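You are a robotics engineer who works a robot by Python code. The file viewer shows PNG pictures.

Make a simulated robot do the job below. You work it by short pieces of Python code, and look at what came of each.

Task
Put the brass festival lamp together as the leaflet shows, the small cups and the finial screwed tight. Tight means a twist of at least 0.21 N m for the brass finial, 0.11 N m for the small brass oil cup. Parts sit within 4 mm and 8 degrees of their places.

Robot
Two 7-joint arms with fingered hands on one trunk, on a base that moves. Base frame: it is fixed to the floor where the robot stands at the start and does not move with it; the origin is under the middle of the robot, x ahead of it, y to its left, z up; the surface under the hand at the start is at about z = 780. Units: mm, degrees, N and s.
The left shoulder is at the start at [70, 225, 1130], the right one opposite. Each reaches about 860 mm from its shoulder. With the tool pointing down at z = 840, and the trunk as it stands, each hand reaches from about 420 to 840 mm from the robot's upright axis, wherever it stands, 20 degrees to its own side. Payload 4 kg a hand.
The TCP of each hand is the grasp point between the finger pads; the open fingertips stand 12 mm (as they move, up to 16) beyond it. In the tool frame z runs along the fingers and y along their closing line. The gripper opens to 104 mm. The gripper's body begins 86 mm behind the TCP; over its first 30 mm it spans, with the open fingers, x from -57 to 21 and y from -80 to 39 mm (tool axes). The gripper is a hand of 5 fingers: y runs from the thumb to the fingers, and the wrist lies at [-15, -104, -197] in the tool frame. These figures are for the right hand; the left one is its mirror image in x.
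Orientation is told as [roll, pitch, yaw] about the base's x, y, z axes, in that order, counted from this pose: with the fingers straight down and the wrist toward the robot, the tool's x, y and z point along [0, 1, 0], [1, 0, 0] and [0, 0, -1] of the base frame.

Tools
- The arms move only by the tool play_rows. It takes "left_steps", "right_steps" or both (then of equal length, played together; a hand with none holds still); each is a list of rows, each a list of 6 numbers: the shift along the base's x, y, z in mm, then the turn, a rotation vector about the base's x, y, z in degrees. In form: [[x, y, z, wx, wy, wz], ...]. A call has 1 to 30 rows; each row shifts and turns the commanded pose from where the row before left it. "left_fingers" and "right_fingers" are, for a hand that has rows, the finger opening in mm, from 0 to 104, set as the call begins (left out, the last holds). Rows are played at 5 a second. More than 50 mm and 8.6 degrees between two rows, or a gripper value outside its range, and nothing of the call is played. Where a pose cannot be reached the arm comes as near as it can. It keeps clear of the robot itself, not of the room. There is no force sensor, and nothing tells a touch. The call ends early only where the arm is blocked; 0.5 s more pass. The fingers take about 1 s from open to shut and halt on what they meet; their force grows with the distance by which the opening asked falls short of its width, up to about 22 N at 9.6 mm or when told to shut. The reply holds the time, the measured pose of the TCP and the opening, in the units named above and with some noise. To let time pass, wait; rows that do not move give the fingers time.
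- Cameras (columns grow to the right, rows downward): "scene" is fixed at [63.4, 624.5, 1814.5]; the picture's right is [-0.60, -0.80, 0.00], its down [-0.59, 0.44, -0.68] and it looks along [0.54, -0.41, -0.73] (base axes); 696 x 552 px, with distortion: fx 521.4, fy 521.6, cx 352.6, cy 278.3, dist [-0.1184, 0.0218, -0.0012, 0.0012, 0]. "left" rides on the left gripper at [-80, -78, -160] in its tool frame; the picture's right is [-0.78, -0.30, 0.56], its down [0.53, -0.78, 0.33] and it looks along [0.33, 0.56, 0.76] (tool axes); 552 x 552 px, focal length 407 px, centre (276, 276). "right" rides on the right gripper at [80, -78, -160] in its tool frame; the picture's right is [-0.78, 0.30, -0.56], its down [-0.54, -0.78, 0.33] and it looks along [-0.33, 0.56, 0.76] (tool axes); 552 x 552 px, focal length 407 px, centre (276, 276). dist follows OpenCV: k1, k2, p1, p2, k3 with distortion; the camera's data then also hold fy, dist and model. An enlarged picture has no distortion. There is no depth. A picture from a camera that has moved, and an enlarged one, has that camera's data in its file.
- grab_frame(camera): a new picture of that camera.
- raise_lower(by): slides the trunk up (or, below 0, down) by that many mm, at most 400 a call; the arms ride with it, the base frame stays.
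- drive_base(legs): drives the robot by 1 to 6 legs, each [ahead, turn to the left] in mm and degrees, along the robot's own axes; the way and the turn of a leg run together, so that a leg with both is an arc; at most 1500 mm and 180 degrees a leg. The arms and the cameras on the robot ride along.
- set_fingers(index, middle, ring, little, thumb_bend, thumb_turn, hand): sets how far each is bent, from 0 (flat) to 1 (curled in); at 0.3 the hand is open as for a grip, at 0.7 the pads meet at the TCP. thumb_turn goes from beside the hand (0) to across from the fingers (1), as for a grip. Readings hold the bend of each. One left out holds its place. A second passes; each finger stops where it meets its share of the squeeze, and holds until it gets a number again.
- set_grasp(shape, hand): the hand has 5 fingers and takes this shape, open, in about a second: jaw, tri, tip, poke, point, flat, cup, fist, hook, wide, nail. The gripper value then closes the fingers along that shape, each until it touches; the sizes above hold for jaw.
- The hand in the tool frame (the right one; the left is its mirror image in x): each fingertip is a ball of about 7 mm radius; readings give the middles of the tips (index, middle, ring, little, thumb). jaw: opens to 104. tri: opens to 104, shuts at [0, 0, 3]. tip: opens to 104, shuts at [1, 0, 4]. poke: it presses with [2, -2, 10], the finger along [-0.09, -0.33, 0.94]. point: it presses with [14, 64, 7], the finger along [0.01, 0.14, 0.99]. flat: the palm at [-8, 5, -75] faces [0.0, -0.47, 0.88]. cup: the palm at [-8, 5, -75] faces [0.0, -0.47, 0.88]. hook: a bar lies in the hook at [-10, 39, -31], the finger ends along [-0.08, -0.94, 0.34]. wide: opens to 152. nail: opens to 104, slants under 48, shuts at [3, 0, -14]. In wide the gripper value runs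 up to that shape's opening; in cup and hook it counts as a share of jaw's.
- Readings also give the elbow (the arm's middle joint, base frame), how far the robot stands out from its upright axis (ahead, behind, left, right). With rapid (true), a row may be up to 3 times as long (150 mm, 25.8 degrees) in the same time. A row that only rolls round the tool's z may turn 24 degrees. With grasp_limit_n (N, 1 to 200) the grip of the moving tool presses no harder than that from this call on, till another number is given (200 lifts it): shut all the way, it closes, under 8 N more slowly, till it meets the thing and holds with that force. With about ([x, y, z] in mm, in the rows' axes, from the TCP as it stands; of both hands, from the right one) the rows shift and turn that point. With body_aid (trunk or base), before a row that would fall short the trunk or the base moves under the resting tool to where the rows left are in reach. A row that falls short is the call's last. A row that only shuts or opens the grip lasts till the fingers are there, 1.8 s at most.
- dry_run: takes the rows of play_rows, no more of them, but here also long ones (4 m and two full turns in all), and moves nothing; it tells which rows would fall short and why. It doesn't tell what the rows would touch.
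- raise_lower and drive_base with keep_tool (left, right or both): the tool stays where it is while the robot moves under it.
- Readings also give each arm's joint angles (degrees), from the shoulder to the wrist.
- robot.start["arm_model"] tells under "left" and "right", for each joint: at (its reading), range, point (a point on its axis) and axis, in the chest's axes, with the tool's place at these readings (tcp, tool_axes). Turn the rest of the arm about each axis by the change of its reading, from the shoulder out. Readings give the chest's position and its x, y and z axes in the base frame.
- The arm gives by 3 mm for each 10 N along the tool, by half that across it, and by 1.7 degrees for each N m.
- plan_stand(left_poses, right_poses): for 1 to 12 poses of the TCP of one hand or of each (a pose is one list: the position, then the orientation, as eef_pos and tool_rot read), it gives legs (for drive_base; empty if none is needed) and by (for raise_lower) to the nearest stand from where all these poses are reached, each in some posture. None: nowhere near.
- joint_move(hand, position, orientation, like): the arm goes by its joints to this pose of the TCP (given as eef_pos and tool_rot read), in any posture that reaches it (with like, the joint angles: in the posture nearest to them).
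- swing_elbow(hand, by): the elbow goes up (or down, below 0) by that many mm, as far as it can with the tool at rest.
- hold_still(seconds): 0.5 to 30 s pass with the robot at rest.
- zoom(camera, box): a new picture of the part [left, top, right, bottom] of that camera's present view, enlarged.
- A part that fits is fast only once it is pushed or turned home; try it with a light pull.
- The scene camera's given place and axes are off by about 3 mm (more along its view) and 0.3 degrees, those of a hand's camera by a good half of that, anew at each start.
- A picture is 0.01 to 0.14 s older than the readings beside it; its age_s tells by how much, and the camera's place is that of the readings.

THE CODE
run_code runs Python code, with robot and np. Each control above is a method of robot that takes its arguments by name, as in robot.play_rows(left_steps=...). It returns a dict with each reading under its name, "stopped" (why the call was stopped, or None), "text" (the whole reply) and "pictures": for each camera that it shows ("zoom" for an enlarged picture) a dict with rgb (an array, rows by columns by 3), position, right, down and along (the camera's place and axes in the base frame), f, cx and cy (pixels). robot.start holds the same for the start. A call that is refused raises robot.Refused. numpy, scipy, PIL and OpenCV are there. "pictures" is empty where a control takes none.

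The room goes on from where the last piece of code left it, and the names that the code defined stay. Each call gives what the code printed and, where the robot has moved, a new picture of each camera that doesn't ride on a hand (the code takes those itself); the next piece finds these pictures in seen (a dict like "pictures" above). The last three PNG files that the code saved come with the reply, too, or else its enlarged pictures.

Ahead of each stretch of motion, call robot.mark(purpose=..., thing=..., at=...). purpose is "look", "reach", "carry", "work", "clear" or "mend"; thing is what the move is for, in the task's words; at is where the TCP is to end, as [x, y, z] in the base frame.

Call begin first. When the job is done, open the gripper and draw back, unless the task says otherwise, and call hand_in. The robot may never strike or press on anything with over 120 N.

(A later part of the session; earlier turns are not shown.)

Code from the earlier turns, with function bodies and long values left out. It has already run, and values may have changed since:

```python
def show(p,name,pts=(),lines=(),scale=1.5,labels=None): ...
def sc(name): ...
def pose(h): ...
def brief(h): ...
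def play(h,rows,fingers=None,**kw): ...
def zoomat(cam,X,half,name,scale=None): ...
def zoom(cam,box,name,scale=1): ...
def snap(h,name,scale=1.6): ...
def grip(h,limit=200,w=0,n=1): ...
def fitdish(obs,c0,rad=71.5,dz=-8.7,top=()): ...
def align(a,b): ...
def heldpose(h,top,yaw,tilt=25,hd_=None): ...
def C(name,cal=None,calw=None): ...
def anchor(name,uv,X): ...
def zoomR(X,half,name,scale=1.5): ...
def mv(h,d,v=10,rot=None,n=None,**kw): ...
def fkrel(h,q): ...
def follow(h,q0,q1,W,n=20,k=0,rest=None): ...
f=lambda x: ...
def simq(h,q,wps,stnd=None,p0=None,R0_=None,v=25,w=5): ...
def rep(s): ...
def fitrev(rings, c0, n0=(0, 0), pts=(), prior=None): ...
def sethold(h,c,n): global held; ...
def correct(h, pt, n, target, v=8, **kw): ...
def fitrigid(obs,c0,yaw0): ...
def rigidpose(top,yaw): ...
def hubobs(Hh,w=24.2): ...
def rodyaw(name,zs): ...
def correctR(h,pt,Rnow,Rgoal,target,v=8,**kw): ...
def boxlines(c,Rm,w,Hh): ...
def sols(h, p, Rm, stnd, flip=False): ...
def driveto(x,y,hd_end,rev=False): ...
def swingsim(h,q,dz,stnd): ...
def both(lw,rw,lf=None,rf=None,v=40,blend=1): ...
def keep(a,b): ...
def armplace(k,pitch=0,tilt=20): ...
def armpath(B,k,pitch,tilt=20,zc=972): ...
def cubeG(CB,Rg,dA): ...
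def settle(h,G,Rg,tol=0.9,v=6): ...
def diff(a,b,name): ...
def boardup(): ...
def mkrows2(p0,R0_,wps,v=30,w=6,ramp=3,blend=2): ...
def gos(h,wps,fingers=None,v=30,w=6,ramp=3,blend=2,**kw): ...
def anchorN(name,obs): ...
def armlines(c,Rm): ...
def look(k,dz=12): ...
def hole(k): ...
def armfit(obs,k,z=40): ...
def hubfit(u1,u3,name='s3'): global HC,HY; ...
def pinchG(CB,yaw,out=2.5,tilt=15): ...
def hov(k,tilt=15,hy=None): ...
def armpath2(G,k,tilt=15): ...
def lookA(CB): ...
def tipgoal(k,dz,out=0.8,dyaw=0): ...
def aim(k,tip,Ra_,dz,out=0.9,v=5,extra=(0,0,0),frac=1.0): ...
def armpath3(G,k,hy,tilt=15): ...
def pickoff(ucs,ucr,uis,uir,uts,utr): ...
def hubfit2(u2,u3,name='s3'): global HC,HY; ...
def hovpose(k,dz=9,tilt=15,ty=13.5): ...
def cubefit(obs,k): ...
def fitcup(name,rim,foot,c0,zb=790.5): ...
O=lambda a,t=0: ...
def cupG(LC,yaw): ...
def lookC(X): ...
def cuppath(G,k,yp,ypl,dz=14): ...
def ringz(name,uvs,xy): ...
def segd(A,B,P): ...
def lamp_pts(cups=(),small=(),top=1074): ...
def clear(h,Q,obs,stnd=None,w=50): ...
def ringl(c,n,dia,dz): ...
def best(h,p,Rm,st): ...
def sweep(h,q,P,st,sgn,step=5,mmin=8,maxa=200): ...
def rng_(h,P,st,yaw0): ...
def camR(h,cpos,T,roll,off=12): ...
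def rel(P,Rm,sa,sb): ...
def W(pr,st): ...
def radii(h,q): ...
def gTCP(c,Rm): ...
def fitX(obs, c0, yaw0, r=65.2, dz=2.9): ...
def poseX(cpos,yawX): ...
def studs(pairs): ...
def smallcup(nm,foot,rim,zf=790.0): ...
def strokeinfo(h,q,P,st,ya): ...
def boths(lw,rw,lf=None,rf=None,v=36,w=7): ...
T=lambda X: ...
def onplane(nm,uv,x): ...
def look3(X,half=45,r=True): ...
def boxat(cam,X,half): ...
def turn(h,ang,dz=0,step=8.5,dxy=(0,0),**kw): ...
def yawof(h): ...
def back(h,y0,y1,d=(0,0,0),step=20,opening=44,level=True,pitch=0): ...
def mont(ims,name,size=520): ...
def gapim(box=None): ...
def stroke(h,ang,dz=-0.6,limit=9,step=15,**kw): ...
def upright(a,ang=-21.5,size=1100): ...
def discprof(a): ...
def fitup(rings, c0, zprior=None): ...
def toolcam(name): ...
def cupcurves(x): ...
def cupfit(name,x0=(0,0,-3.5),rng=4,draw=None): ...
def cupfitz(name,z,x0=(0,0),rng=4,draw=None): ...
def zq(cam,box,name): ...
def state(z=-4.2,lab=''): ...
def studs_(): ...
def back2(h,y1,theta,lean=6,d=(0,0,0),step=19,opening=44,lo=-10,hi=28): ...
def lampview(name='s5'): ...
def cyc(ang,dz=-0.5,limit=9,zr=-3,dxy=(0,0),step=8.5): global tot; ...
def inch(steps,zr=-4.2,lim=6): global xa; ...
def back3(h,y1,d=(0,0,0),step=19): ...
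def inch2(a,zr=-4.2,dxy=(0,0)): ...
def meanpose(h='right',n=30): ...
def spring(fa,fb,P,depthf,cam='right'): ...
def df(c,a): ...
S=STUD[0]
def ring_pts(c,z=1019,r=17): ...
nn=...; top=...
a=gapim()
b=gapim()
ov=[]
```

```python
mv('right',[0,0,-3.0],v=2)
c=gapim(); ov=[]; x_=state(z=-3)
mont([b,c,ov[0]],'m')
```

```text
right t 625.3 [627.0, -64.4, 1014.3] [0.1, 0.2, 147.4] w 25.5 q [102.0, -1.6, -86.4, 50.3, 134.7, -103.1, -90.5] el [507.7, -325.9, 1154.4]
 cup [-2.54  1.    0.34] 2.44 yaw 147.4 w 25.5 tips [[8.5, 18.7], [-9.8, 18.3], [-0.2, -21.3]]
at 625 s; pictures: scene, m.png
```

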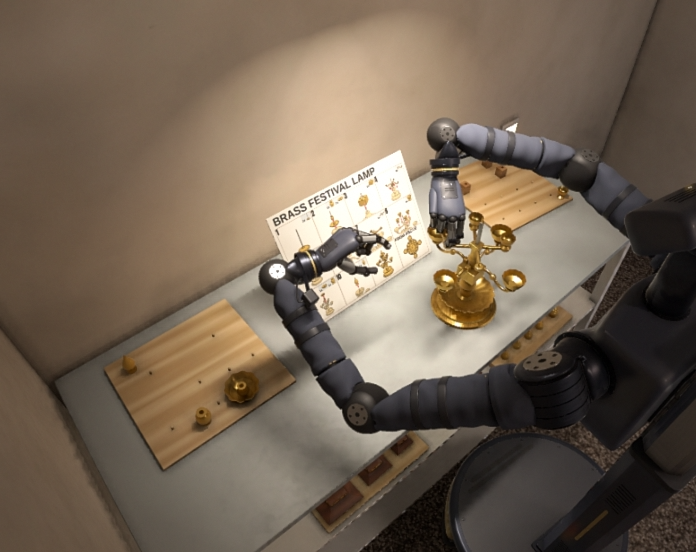

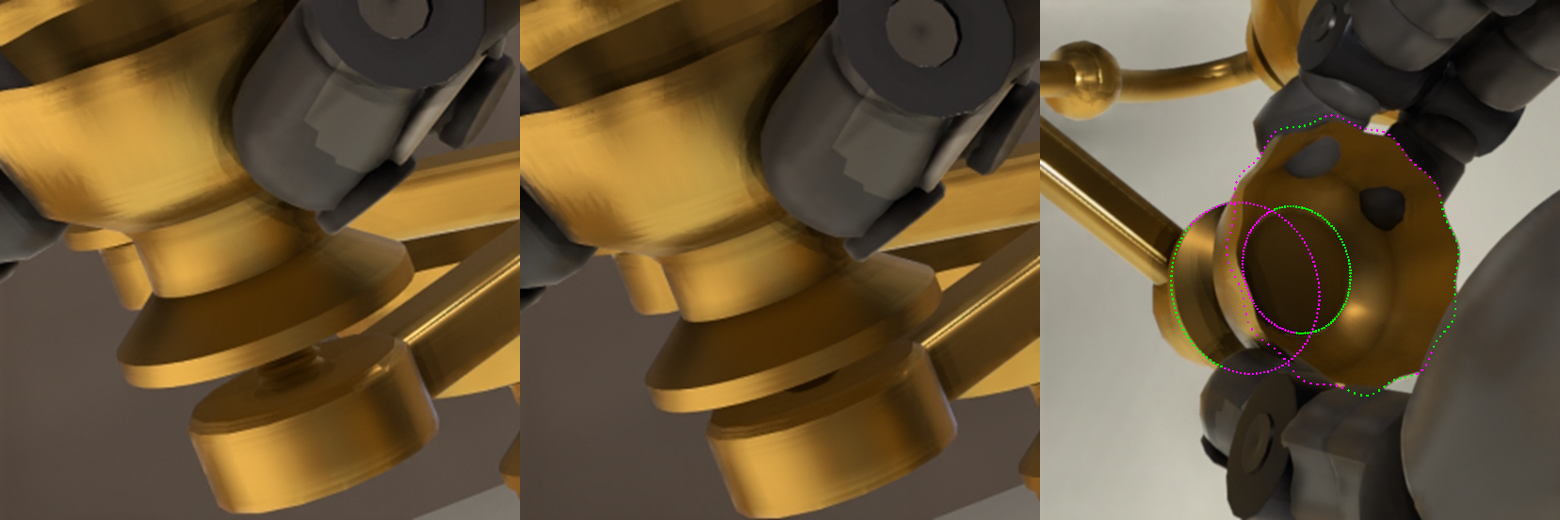

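```python
robot.mark(purpose='work',thing='small brass oil cup',at=[float(x) for x in pose('right')[0]])
tot=0; y0=yawof('right'); ph0=x_[2]-y0
turn('right',-78,dz=-1.2); 
ov=[]; x_=state(z=-4)
zoomat('left',np.array([600,-90,1050.]),55,'Lb',1.4); zoomat('scene',np.array([600,-90,1050.]),55,'s5',1.2)
mont([c,gapim(),ov[0]],'m')
```

```text
right t 628.0 [627.7, -64.8, 1012.9] [0.3, -0.1, 69.5] w 25.8 q [118.2, 19.4, -104.4, 93.4, 119.7, -47.7, -5.2] el [459.8, -441.5, 1227.0]
 cup [-2.41  1.54 27.62] 2.42 yaw 69.5 w 25.8 tips [[7.9, 17.6], [-7.4, 18.0], [-0.8, -19.9]]
at 628 s; pictures: scene, Lb.png, s5.png, m.png
```

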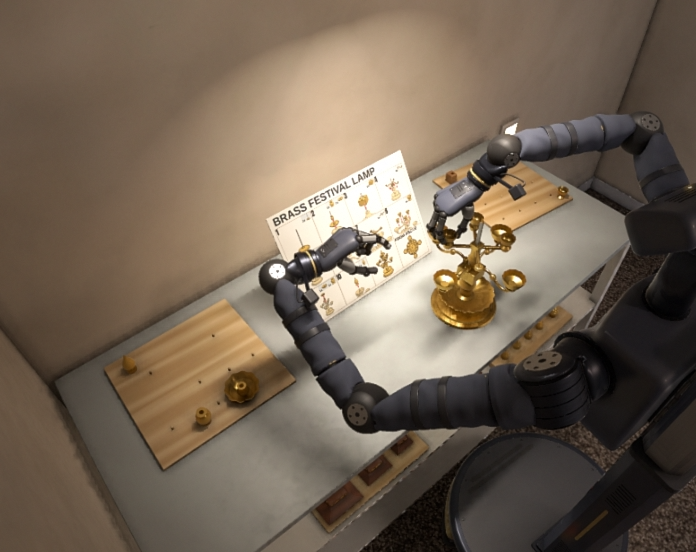

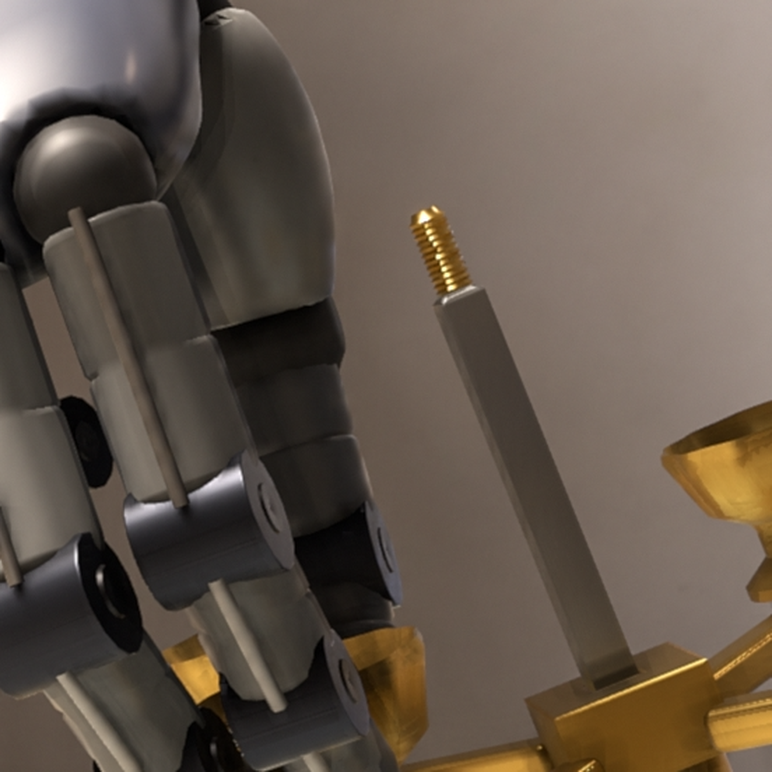

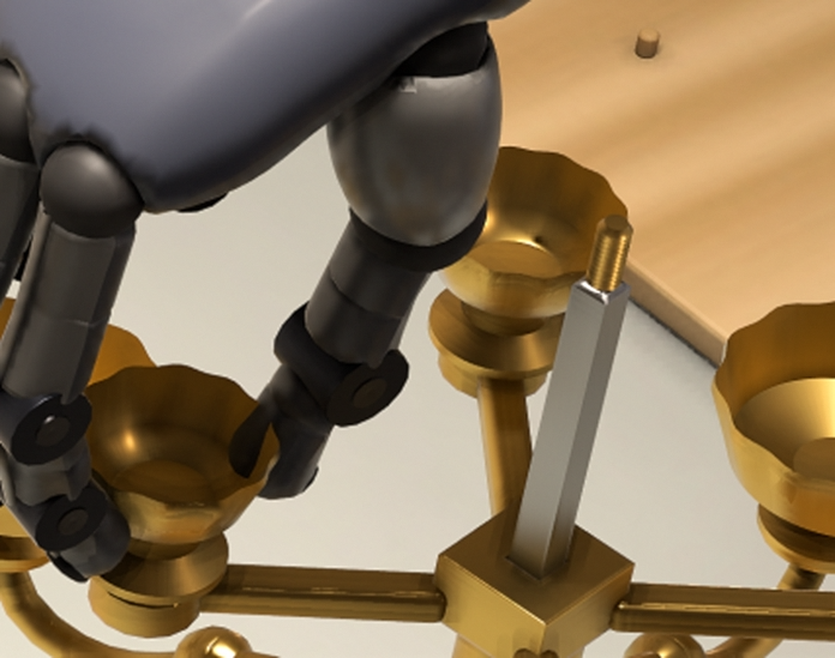

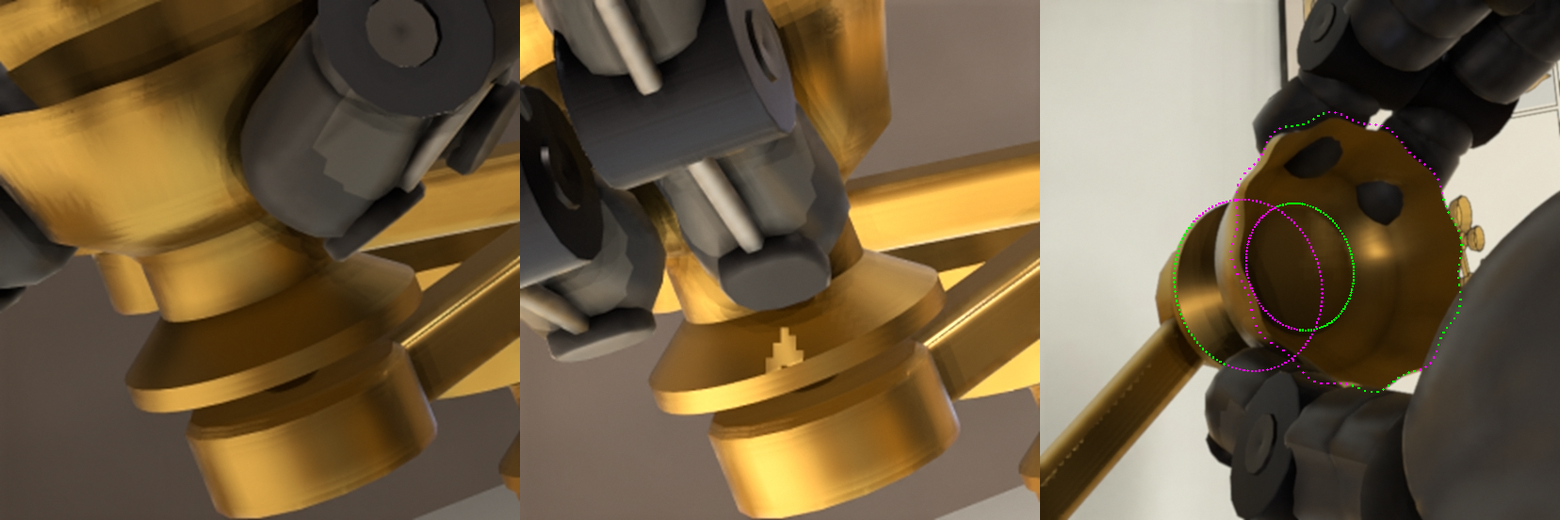

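```python
turn('right',-115,dz=0.2); tot=y0-yawof('right'); print('tot',tot)
ov=[]; x_=state(z=-4.2); d0=gapim()
lampview('s5a')
back2('right',148,-129,lean=0,d=(0,0,1.0),opening=46); x_=state(z=-4.2); print('abs',(x_[2]-yawof('right')-ph0)%30)
lampview()
mont([d0,gapim()]+ov,'m')
```

```text
right t 631.4 [628.4, -64.5, 1012.8] [0.5, 0.3, -46.0] w 23.8 q [122.1, -5.6, -102.7, 83.7, 93.8, -100.7, 124.7] el [465.5, -299.8, 1254.9]
tot 193.4
 cup [-2.42  1.06 28.23] 2.29 yaw -46.0 w 23.8 tips [[9.3, 18.0], [-8.0, 17.6], [0.0, -20.0]]
right t 636.1 [626.2, -64.4, 1015.3] [-0.1, 0.0, 148.5] w 45.6 q [97.8, -2.5, -77.4, 50.0, 126.5, -106.9, -88.6] el [509.9, -320.6, 1135.0]
 cup [-1.21 -1.08 13.51] 2.77 yaw 148.5 w 45.6 tips [[9.1, 30.2], [-9.1, 30.3], [0.0, -31.0]]
abs 12.069999999999993
at 636 s; pictures: scene, s5a.png, s5.png, m.png
```

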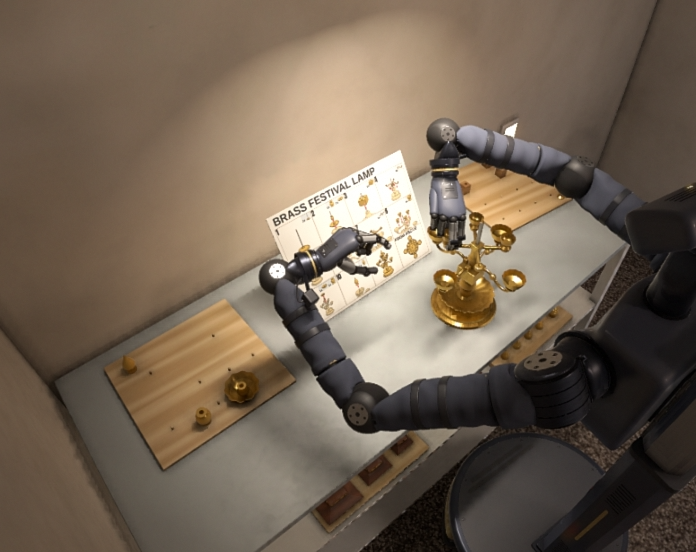

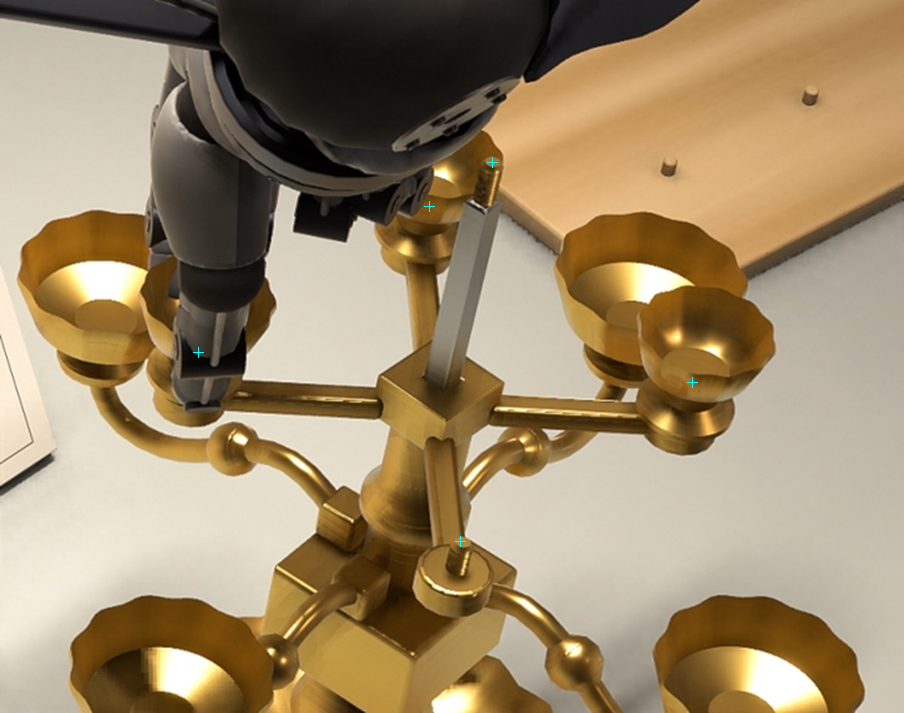

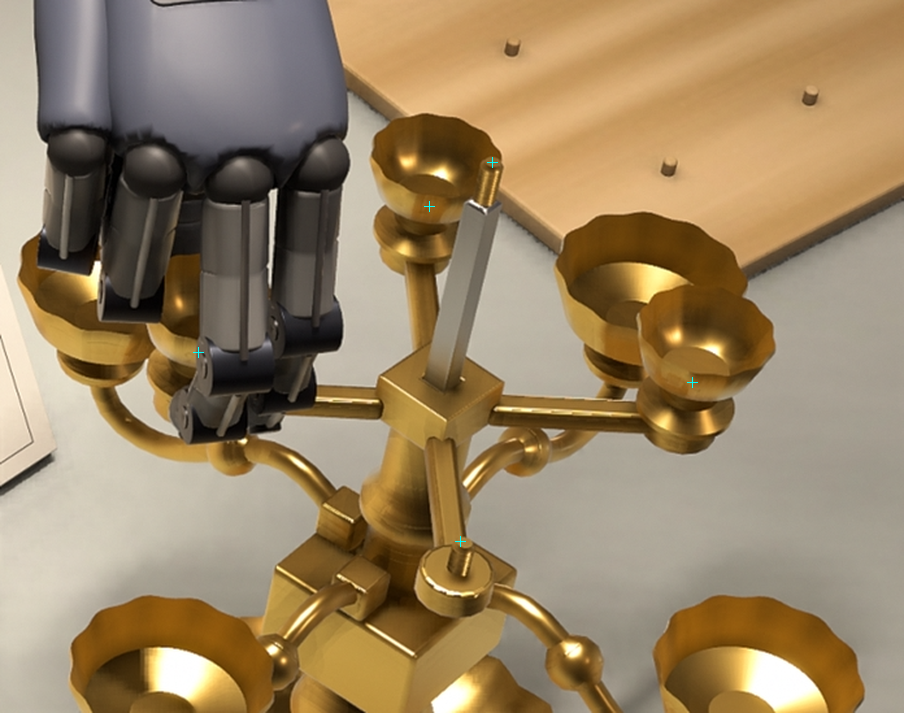

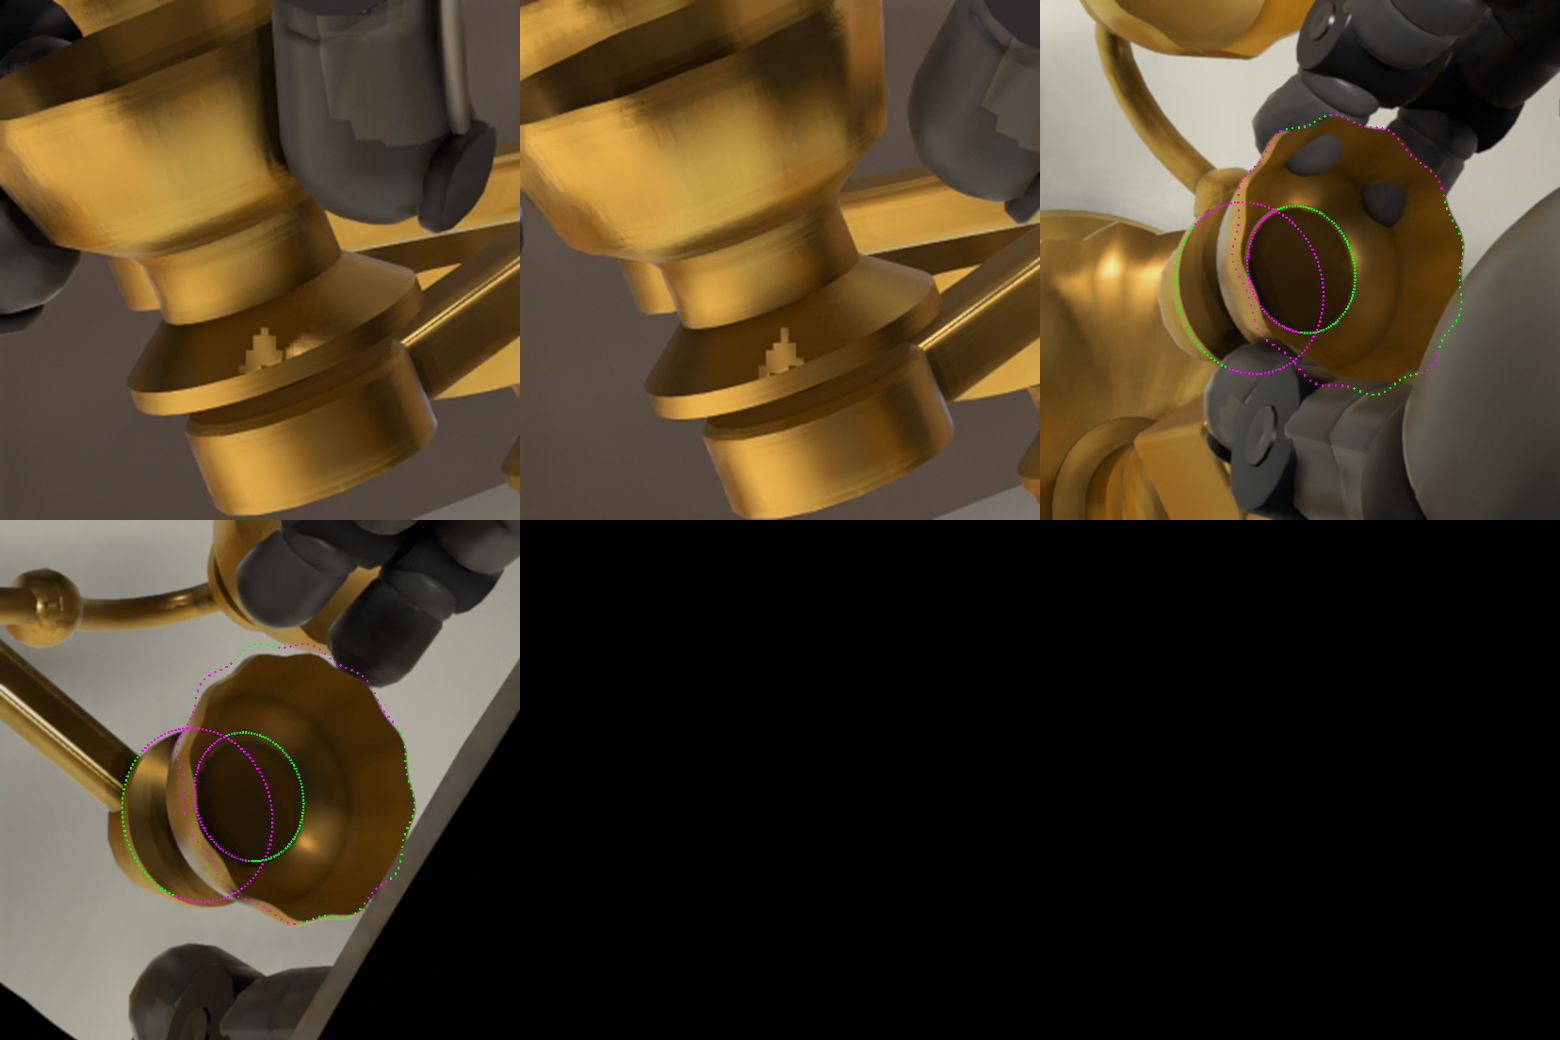

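```python
ov=[]; ims=[]; tot=192
def absang(x,guess): a=(x[2]-yawof('right')-ph0); return guess+((a-guess+15)%30-15)
def centre(x,zr=-4.2,ref=(0,0)):
    Pn,Rn=pose('right'); return Rn@np.r_[x[0]-ref[0],x[1]-ref[1],0]
for i in range(2):
    x1_=cyc(-(yawof('right')+46),dz=-0.6,zr=-4.2,dxy=(-0.9,0.8)); ims.append(gapim())
    back2('right',143,-129,lean=0,opening=46); x_=state(z=-4.2); tot=absang(x_,tot-5); print('ABS',tot,'off',centre(x_))
    if np.hypot(*x_[:2])>3: break
lampview()
mont(ims+ov,'m')
```

```text
right t 643.1 [627.1, -64.9, 1013.2] [0.2, 0.1, -46.3] w 21.5 q [118.4, -5.2, -98.7, 83.4, 89.8, -105.1, 124.9] el [477.9, -303.6, 1235.5]
tot 386.8
 cup [-2.19  1.04  7.09] 2.5 yaw -46.3 w 21.5 tips [[9.5, 16.9], [-8.5, 16.5], [-1.3, -19.2]]
right t 647.5 [627.2, -64.9, 1013.0] [-0.2, -0.2, 143.1] w 46.4 q [94.4, -0.7, -71.4, 53.7, 121.3, -105.6, -81.5] el [514.7, -333.6, 1119.3]
 cup [-2.48  0.39 16.03] 2.66 yaw 143.1 w 46.4 tips [[7.5, 30.0], [-9.2, 30.0], [0.4, -31.1]]
ABS 379.99 off [1.18 2.22 0.01]
right t 654.4 [628.5, -64.6, 1013.7] [0.0, 0.4, -46.1] w 23.5 q [117.0, -4.9, -97.0, 83.2, 88.2, -106.6, 124.3] el [479.9, -305.3, 1229.7]
tot 569.2
 cup [-3.39  0.48 16.75] 2.1 yaw -46.1 w 23.5 tips [[8.7, 17.2], [-8.6, 18.7], [1.2, -19.6]]
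right t 658.7 [628.0, -64.6, 1014.0] [-0.1, -0.1, 142.9] w 45.8 q [94.7, -0.9, -71.4, 53.6, 121.2, -105.6, -81.4] el [512.8, -332.3, 1122.8]
 cup [-1.58  0.54 24.87] 3.01 yaw 142.9 w 45.8 tips [[8.9, 29.9], [-8.4, 29.5], [0.0, -30.9]]
ABS 569.03 off [0.52 1.59 0.  ]
at 659 s; pictures: scene, s5.png, m.png
```

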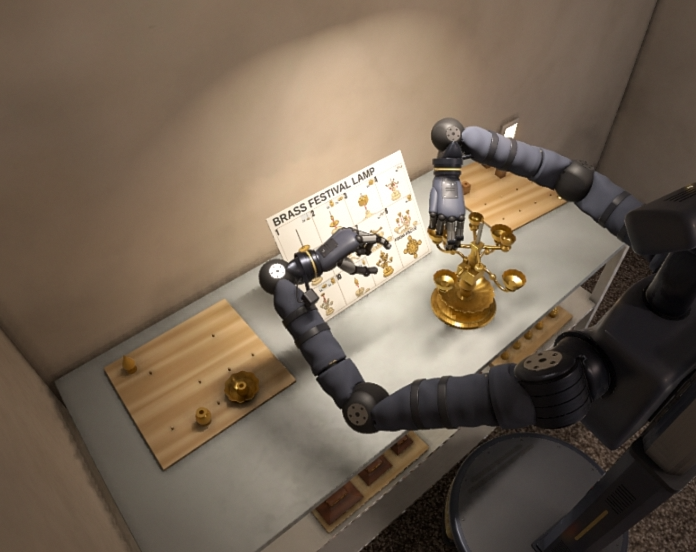

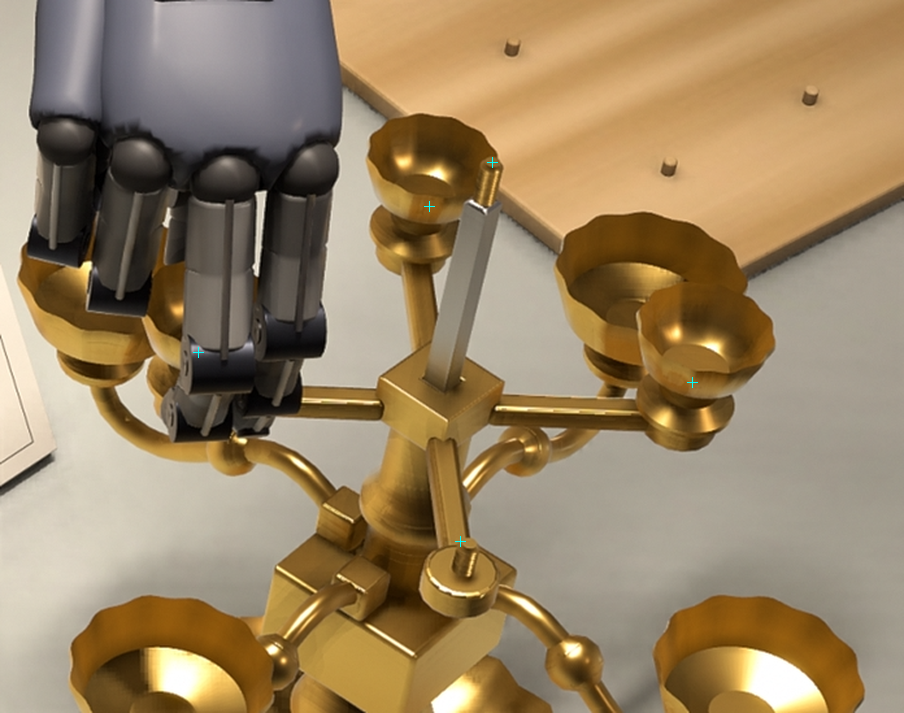

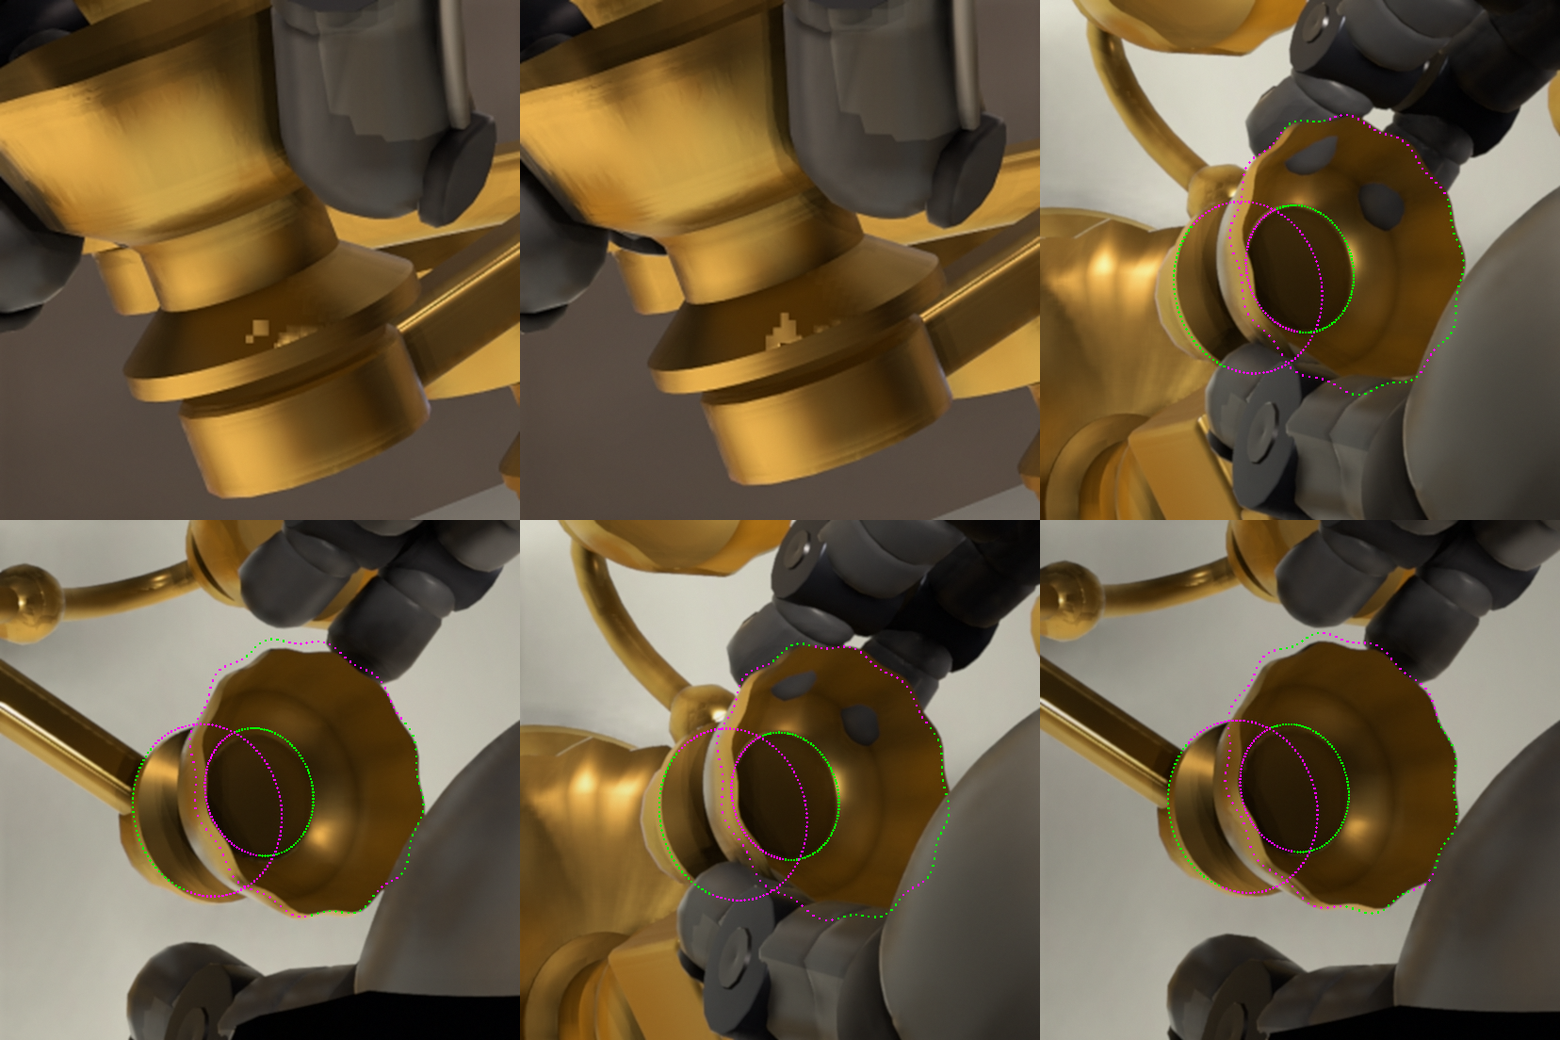

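```python
ov=[]; ims=[]
for i in range(2):
    x1_=cyc(-(yawof('right')+46),dz=-0.6,zr=-4.2,dxy=(-1.2,1.1)); ims.append(gapim())
    back2('right',143,-129,lean=0,opening=46); x_=state(z=-4.2); tot=absang(x_,tot-3); print('ABS',tot,'off',centre(x_))
    if np.hypot(*x_[:2])>3.2: break
lampview()
mont(ims+ov,'m')
```

```text
right t 665.7 [624.3, -64.4, 1014.2] [0.2, 0.1, -45.9] w 23.4 q [117.8, -4.8, -97.7, 84.0, 89.0, -105.8, 124.7] el [479.9, -305.2, 1234.7]
tot 757.8
 cup [-0.91 -0.16 23.36] 2.36 yaw -45.9 w 23.4 tips [[9.6, 17.0], [-9.4, 16.3], [-0.4, -21.4]]
right t 670.1 [623.4, -65.4, 1013.3] [-0.1, 0.1, 143.2] w 45.7 q [95.1, -0.2, -72.8, 54.7, 122.4, -104.7, -81.4] el [512.8, -332.1, 1122.3]
 cup [-2.44 -0.1   3.62] 2.59 yaw 143.2 w 45.7 tips [[9.4, 29.6], [-8.7, 30.0], [0.4, -30.9]]
ABS 757.48 off [1.54 1.89 0.  ]
right t 676.6 [625.0, -62.8, 1013.3] [0.4, -0.1, -46.3] w 21.2 q [117.1, -4.9, -97.0, 84.2, 88.1, -106.6, 125.6] el [476.2, -305.0, 1236.3]
tot 947.0
 cup [-2.15  0.18  3.19] 2.22 yaw -46.3 w 21.2 tips [[9.1, 17.0], [-9.6, 18.4], [1.0, -20.5]]
right t 681.1 [622.6, -63.5, 1014.0] [0.0, 0.0, 142.9] w 45.5 q [95.2, -0.2, -72.2, 55.1, 122.4, -104.9, -80.5] el [513.0, -333.4, 1120.6]
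 cup [-2.45 -1.28 11.58] 2.37 yaw 142.9 w 45.5 tips [[9.8, 29.1], [-8.3, 29.6], [0.3, -31.1]]
ABS 945.74 off [2.5  1.18 0.  ]
at 681 s; pictures: scene, s5.png, m.png
```

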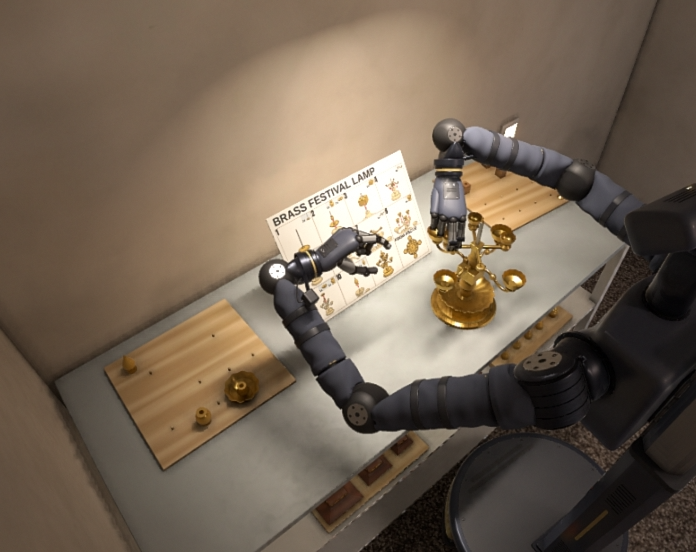

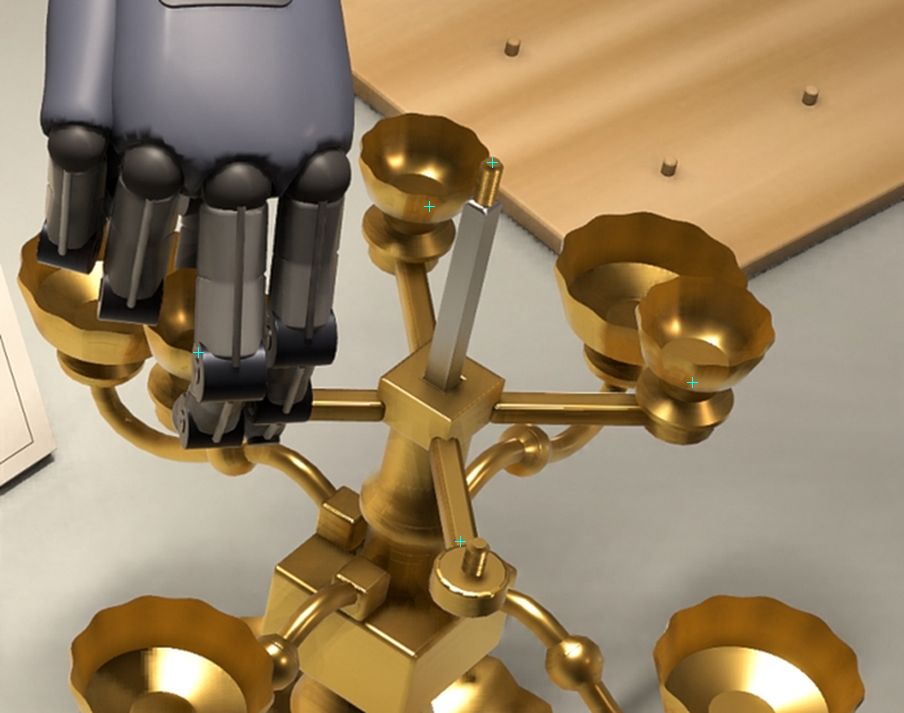

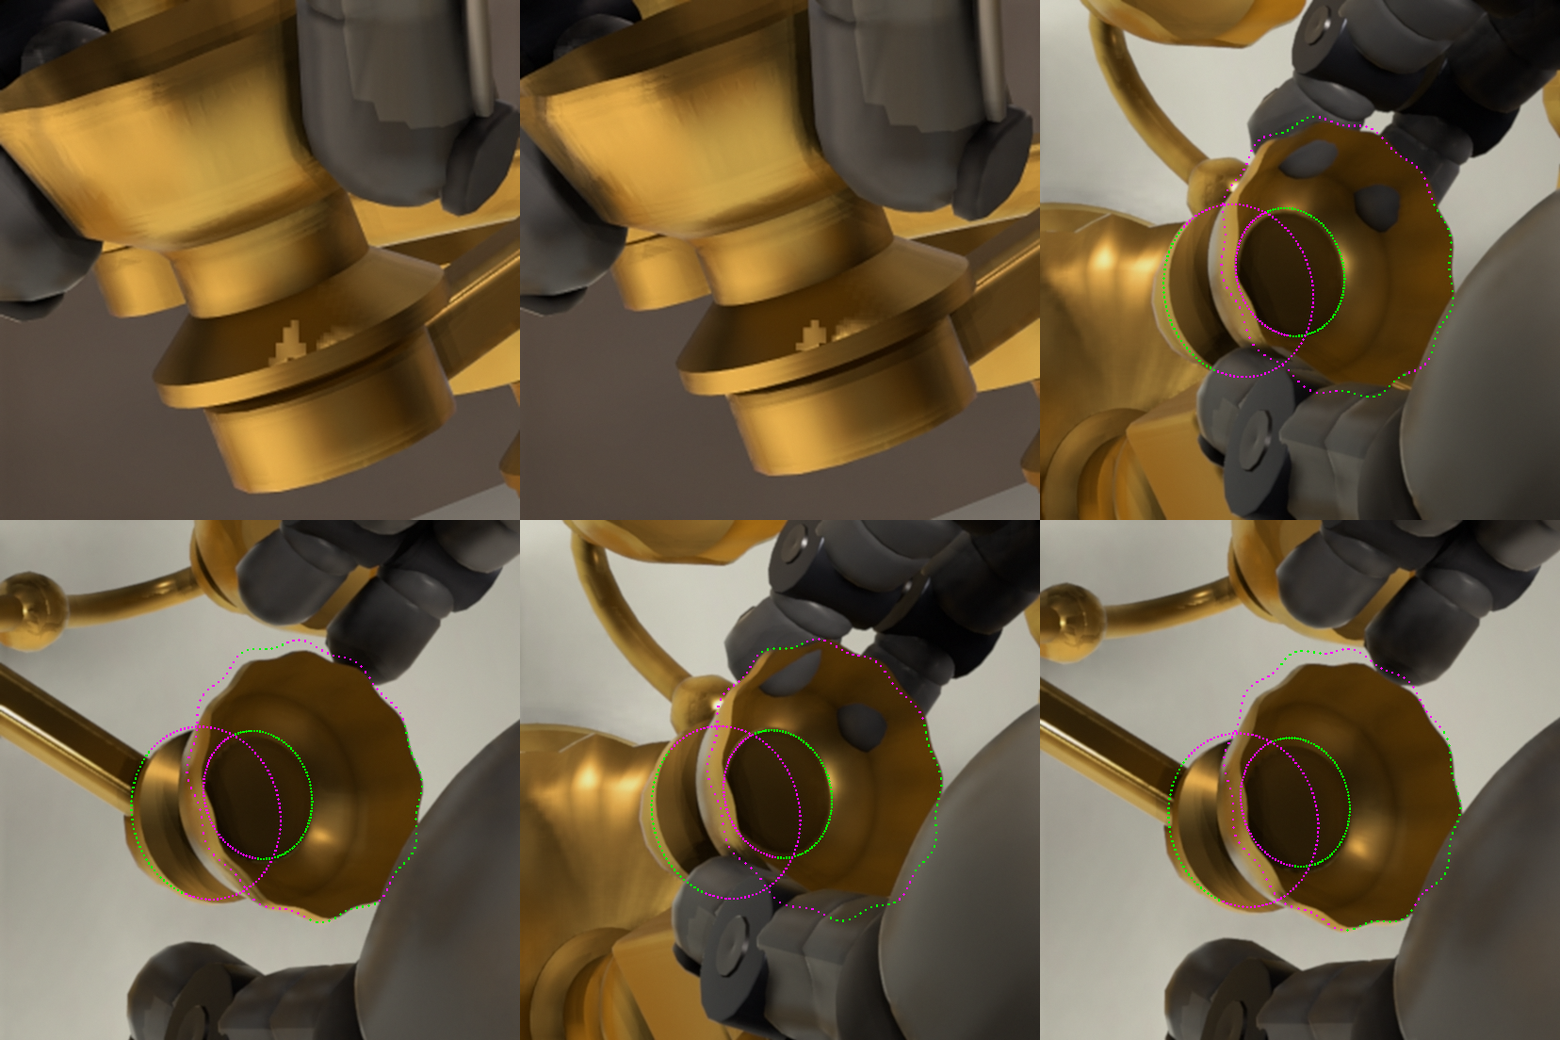

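```python
ov=[]; ims=[]
mv('right',[1.6,1.2,-1.2],v=4); state(z=-4.2,lab='open'); grip('right',14); xa=state(z=-4.2,lab='grip'); ya=yawof('right')
turn('right',-100,dz=-0.3); xb=state(z=-4.2); ims.append(gapim()); print('lag',xa[2]-xb[2]); xa=xb
l=inch2(16)
if l<6: l=inch2(14)
if l<6: l=inch2(12)
mont(ov[-3:]+ims[-3:],'m'); lampview()
```

```text
right t 681.8 [625.1, -63.0, 1012.8] [0.0, 0.2, 143.3] w 45.5 q [95.1, -0.9, -72.3, 53.9, 122.2, -105.2, -81.4] el [512.9, -327.4, 1119.7]
open cup [-1.12 -0.02 13.63] 2.86 yaw 143.3 w 45.5 tips [[9.8, 29.1], [-8.3, 29.6], [0.3, -31.1]]
right t 683.5 [625.2, -63.4, 1012.6] [0.0, 0.1, 143.3] w 22.5 q [95.1, -0.8, -72.3, 53.9, 122.2, -105.2, -81.4] el [512.3, -329.5, 1120.2]
[[9.5, 17.4, 4.9], [-9.3, 19.4, 4.1], [-25.4, -7.1, -59.8], [-36.0, -7.8, -66.1], [-0.4, -18.9, 3.4]] [0.61, 0.61, 0.98, 0.99, 0.61, 1.0]
grip cup [-2.5   1.46  8.71] 2.4 yaw 143.3 w 22.5 tips [[9.5, 17.4], [-9.3, 19.4], [-0.4, -18.9]]
right t 686.5 [624.4, -63.4, 1010.1] [0.4, 0.3, 43.4] w 21.9 q [107.6, 19.9, -88.7, 101.5, 85.4, -63.9, 39.8] el [477.0, -444.9, 1183.7]
 cup [-2.89  1.61 11.61] 2.21 yaw 43.4 w 21.9 tips [[9.2, 16.5], [-8.2, 17.3], [-0.4, -18.9]]
lag -2.8999999999999986
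right t 687.4 [624.3, -63.4, 1009.9] [0.2, 0.2, 27.2] w 21.9 q [110.8, 17.0, -91.1, 103.3, 79.1, -70.1, 60.8] el [475.7, -430.0, 1199.2]
 cup [-3.87  1.89  5.94] 2.06 yaw 27.2 w 21.9 tips [[9.2, 16.5], [-9.3, 19.1], [-1.7, -19.2]]
   turned 116.1 lag 5.7 thumb x -1.7
right t 688.3 [625.1, -64.2, 1013.1] [0.2, -0.3, 13.6] w 21.8 q [113.9, 13.7, -93.5, 103.4, 76.9, -76.1, 76.5] el [477.8, -412.7, 1218.0]
 cup [-4.48  2.52  0.26] 1.96 yaw 13.6 w 21.8 tips [[8.1, 17.1], [-9.3, 19.1], [-1.7, -19.2]]
   turned 129.7 lag 11.4 thumb x -1.7
at 688 s; pictures: scene, m.png, s5.png
```

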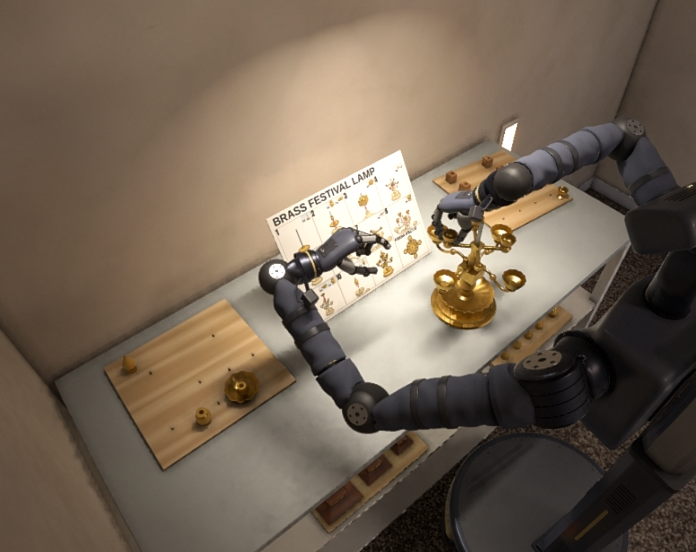

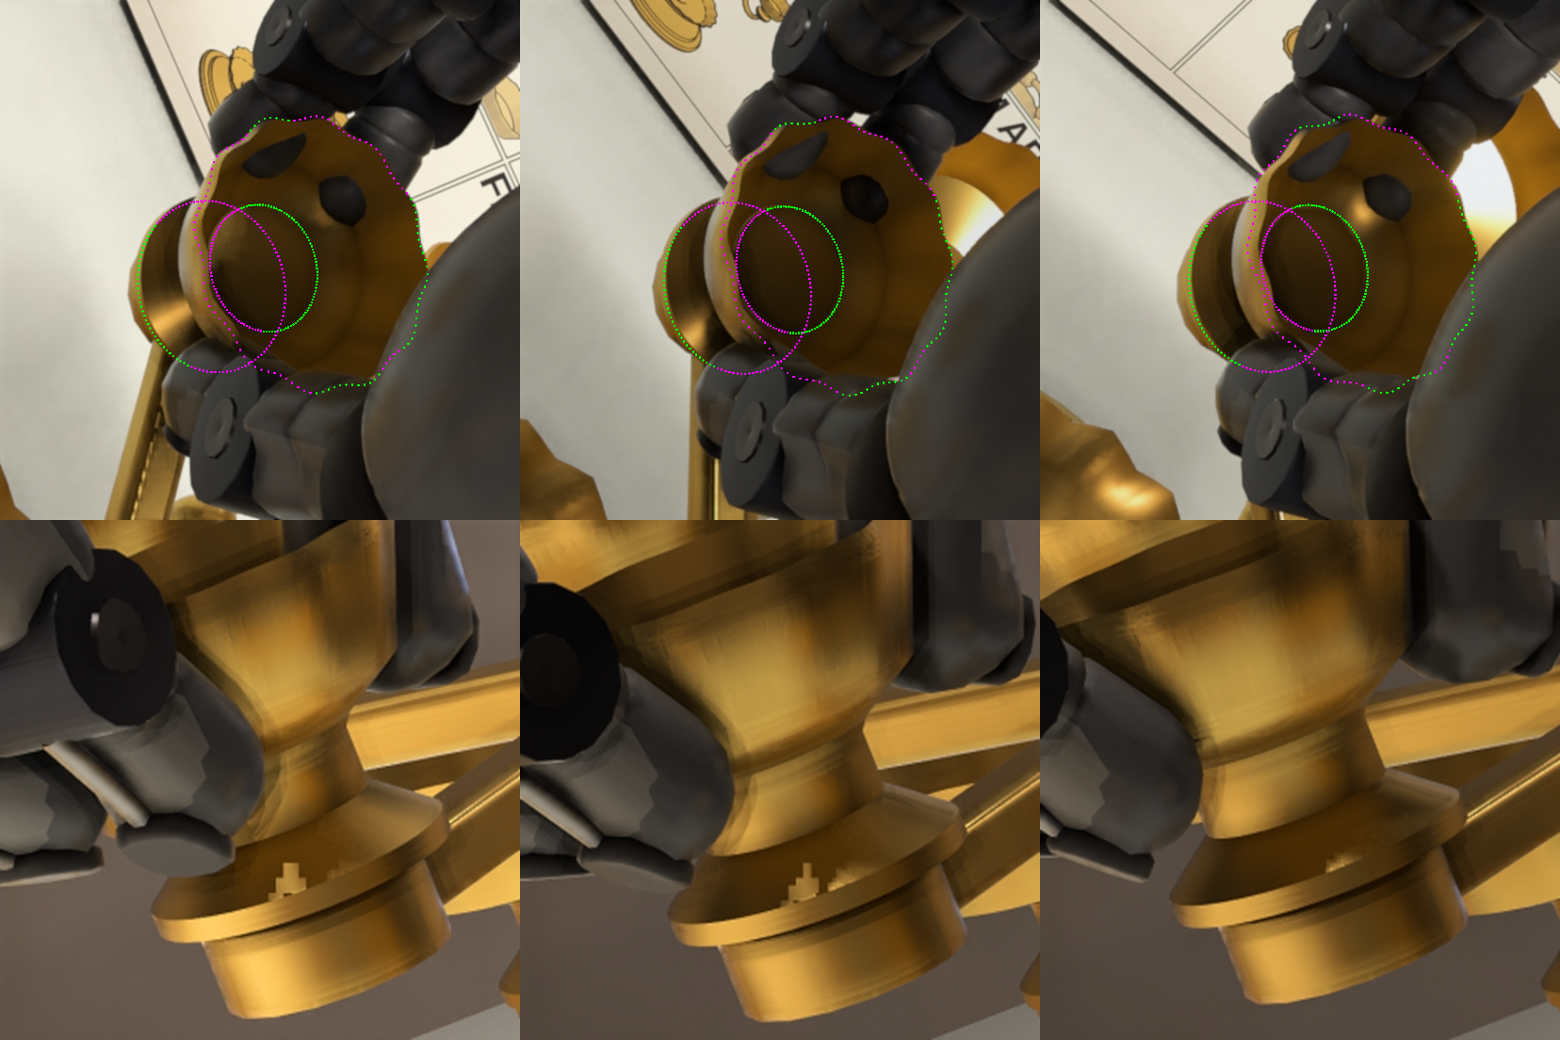

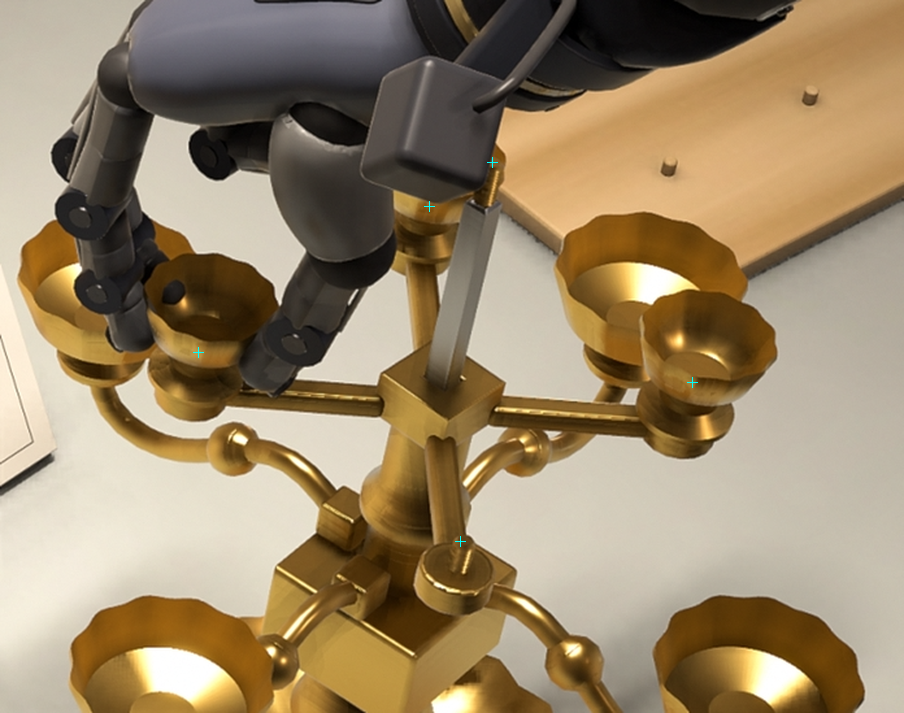

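```python
ov=[]; ims=[]
l=inch2(11,zr=-7); l=inch2(9,zr=-7)
mont(ov[-3:]+ims[-3:],'m'); lampview()
```

```text
right t 689.3 [625.6, -63.7, 1012.9] [0.3, 0.1, 2.5] w 21.8 q [115.0, 10.3, -94.2, 101.5, 77.3, -82.1, 87.1] el [478.7, -393.2, 1223.1]
 cup [-3.78  1.66 28.24] 1.73 yaw 2.5 w 21.8 tips [[7.5, 16.1], [-9.2, 19.4], [-1.8, -18.1]]
   turned 140.8 lag 13.4 thumb x -1.8
right t 690.3 [625.5, -62.8, 1013.1] [0.2, 0.0, -6.5] w 21.8 q [116.8, 7.3, -95.5, 99.5, 78.9, -86.4, 95.5] el [477.4, -373.6, 1231.8]
 cup [-3.82  2.01 27.45] 1.91 yaw -6.5 w 21.8 tips [[8.1, 17.4], [-9.0, 20.4], [-1.8, -18.1]]
   turned 149.8 lag 14.2 thumb x -1.8
at 690 s; pictures: scene, m.png, s5.png
```

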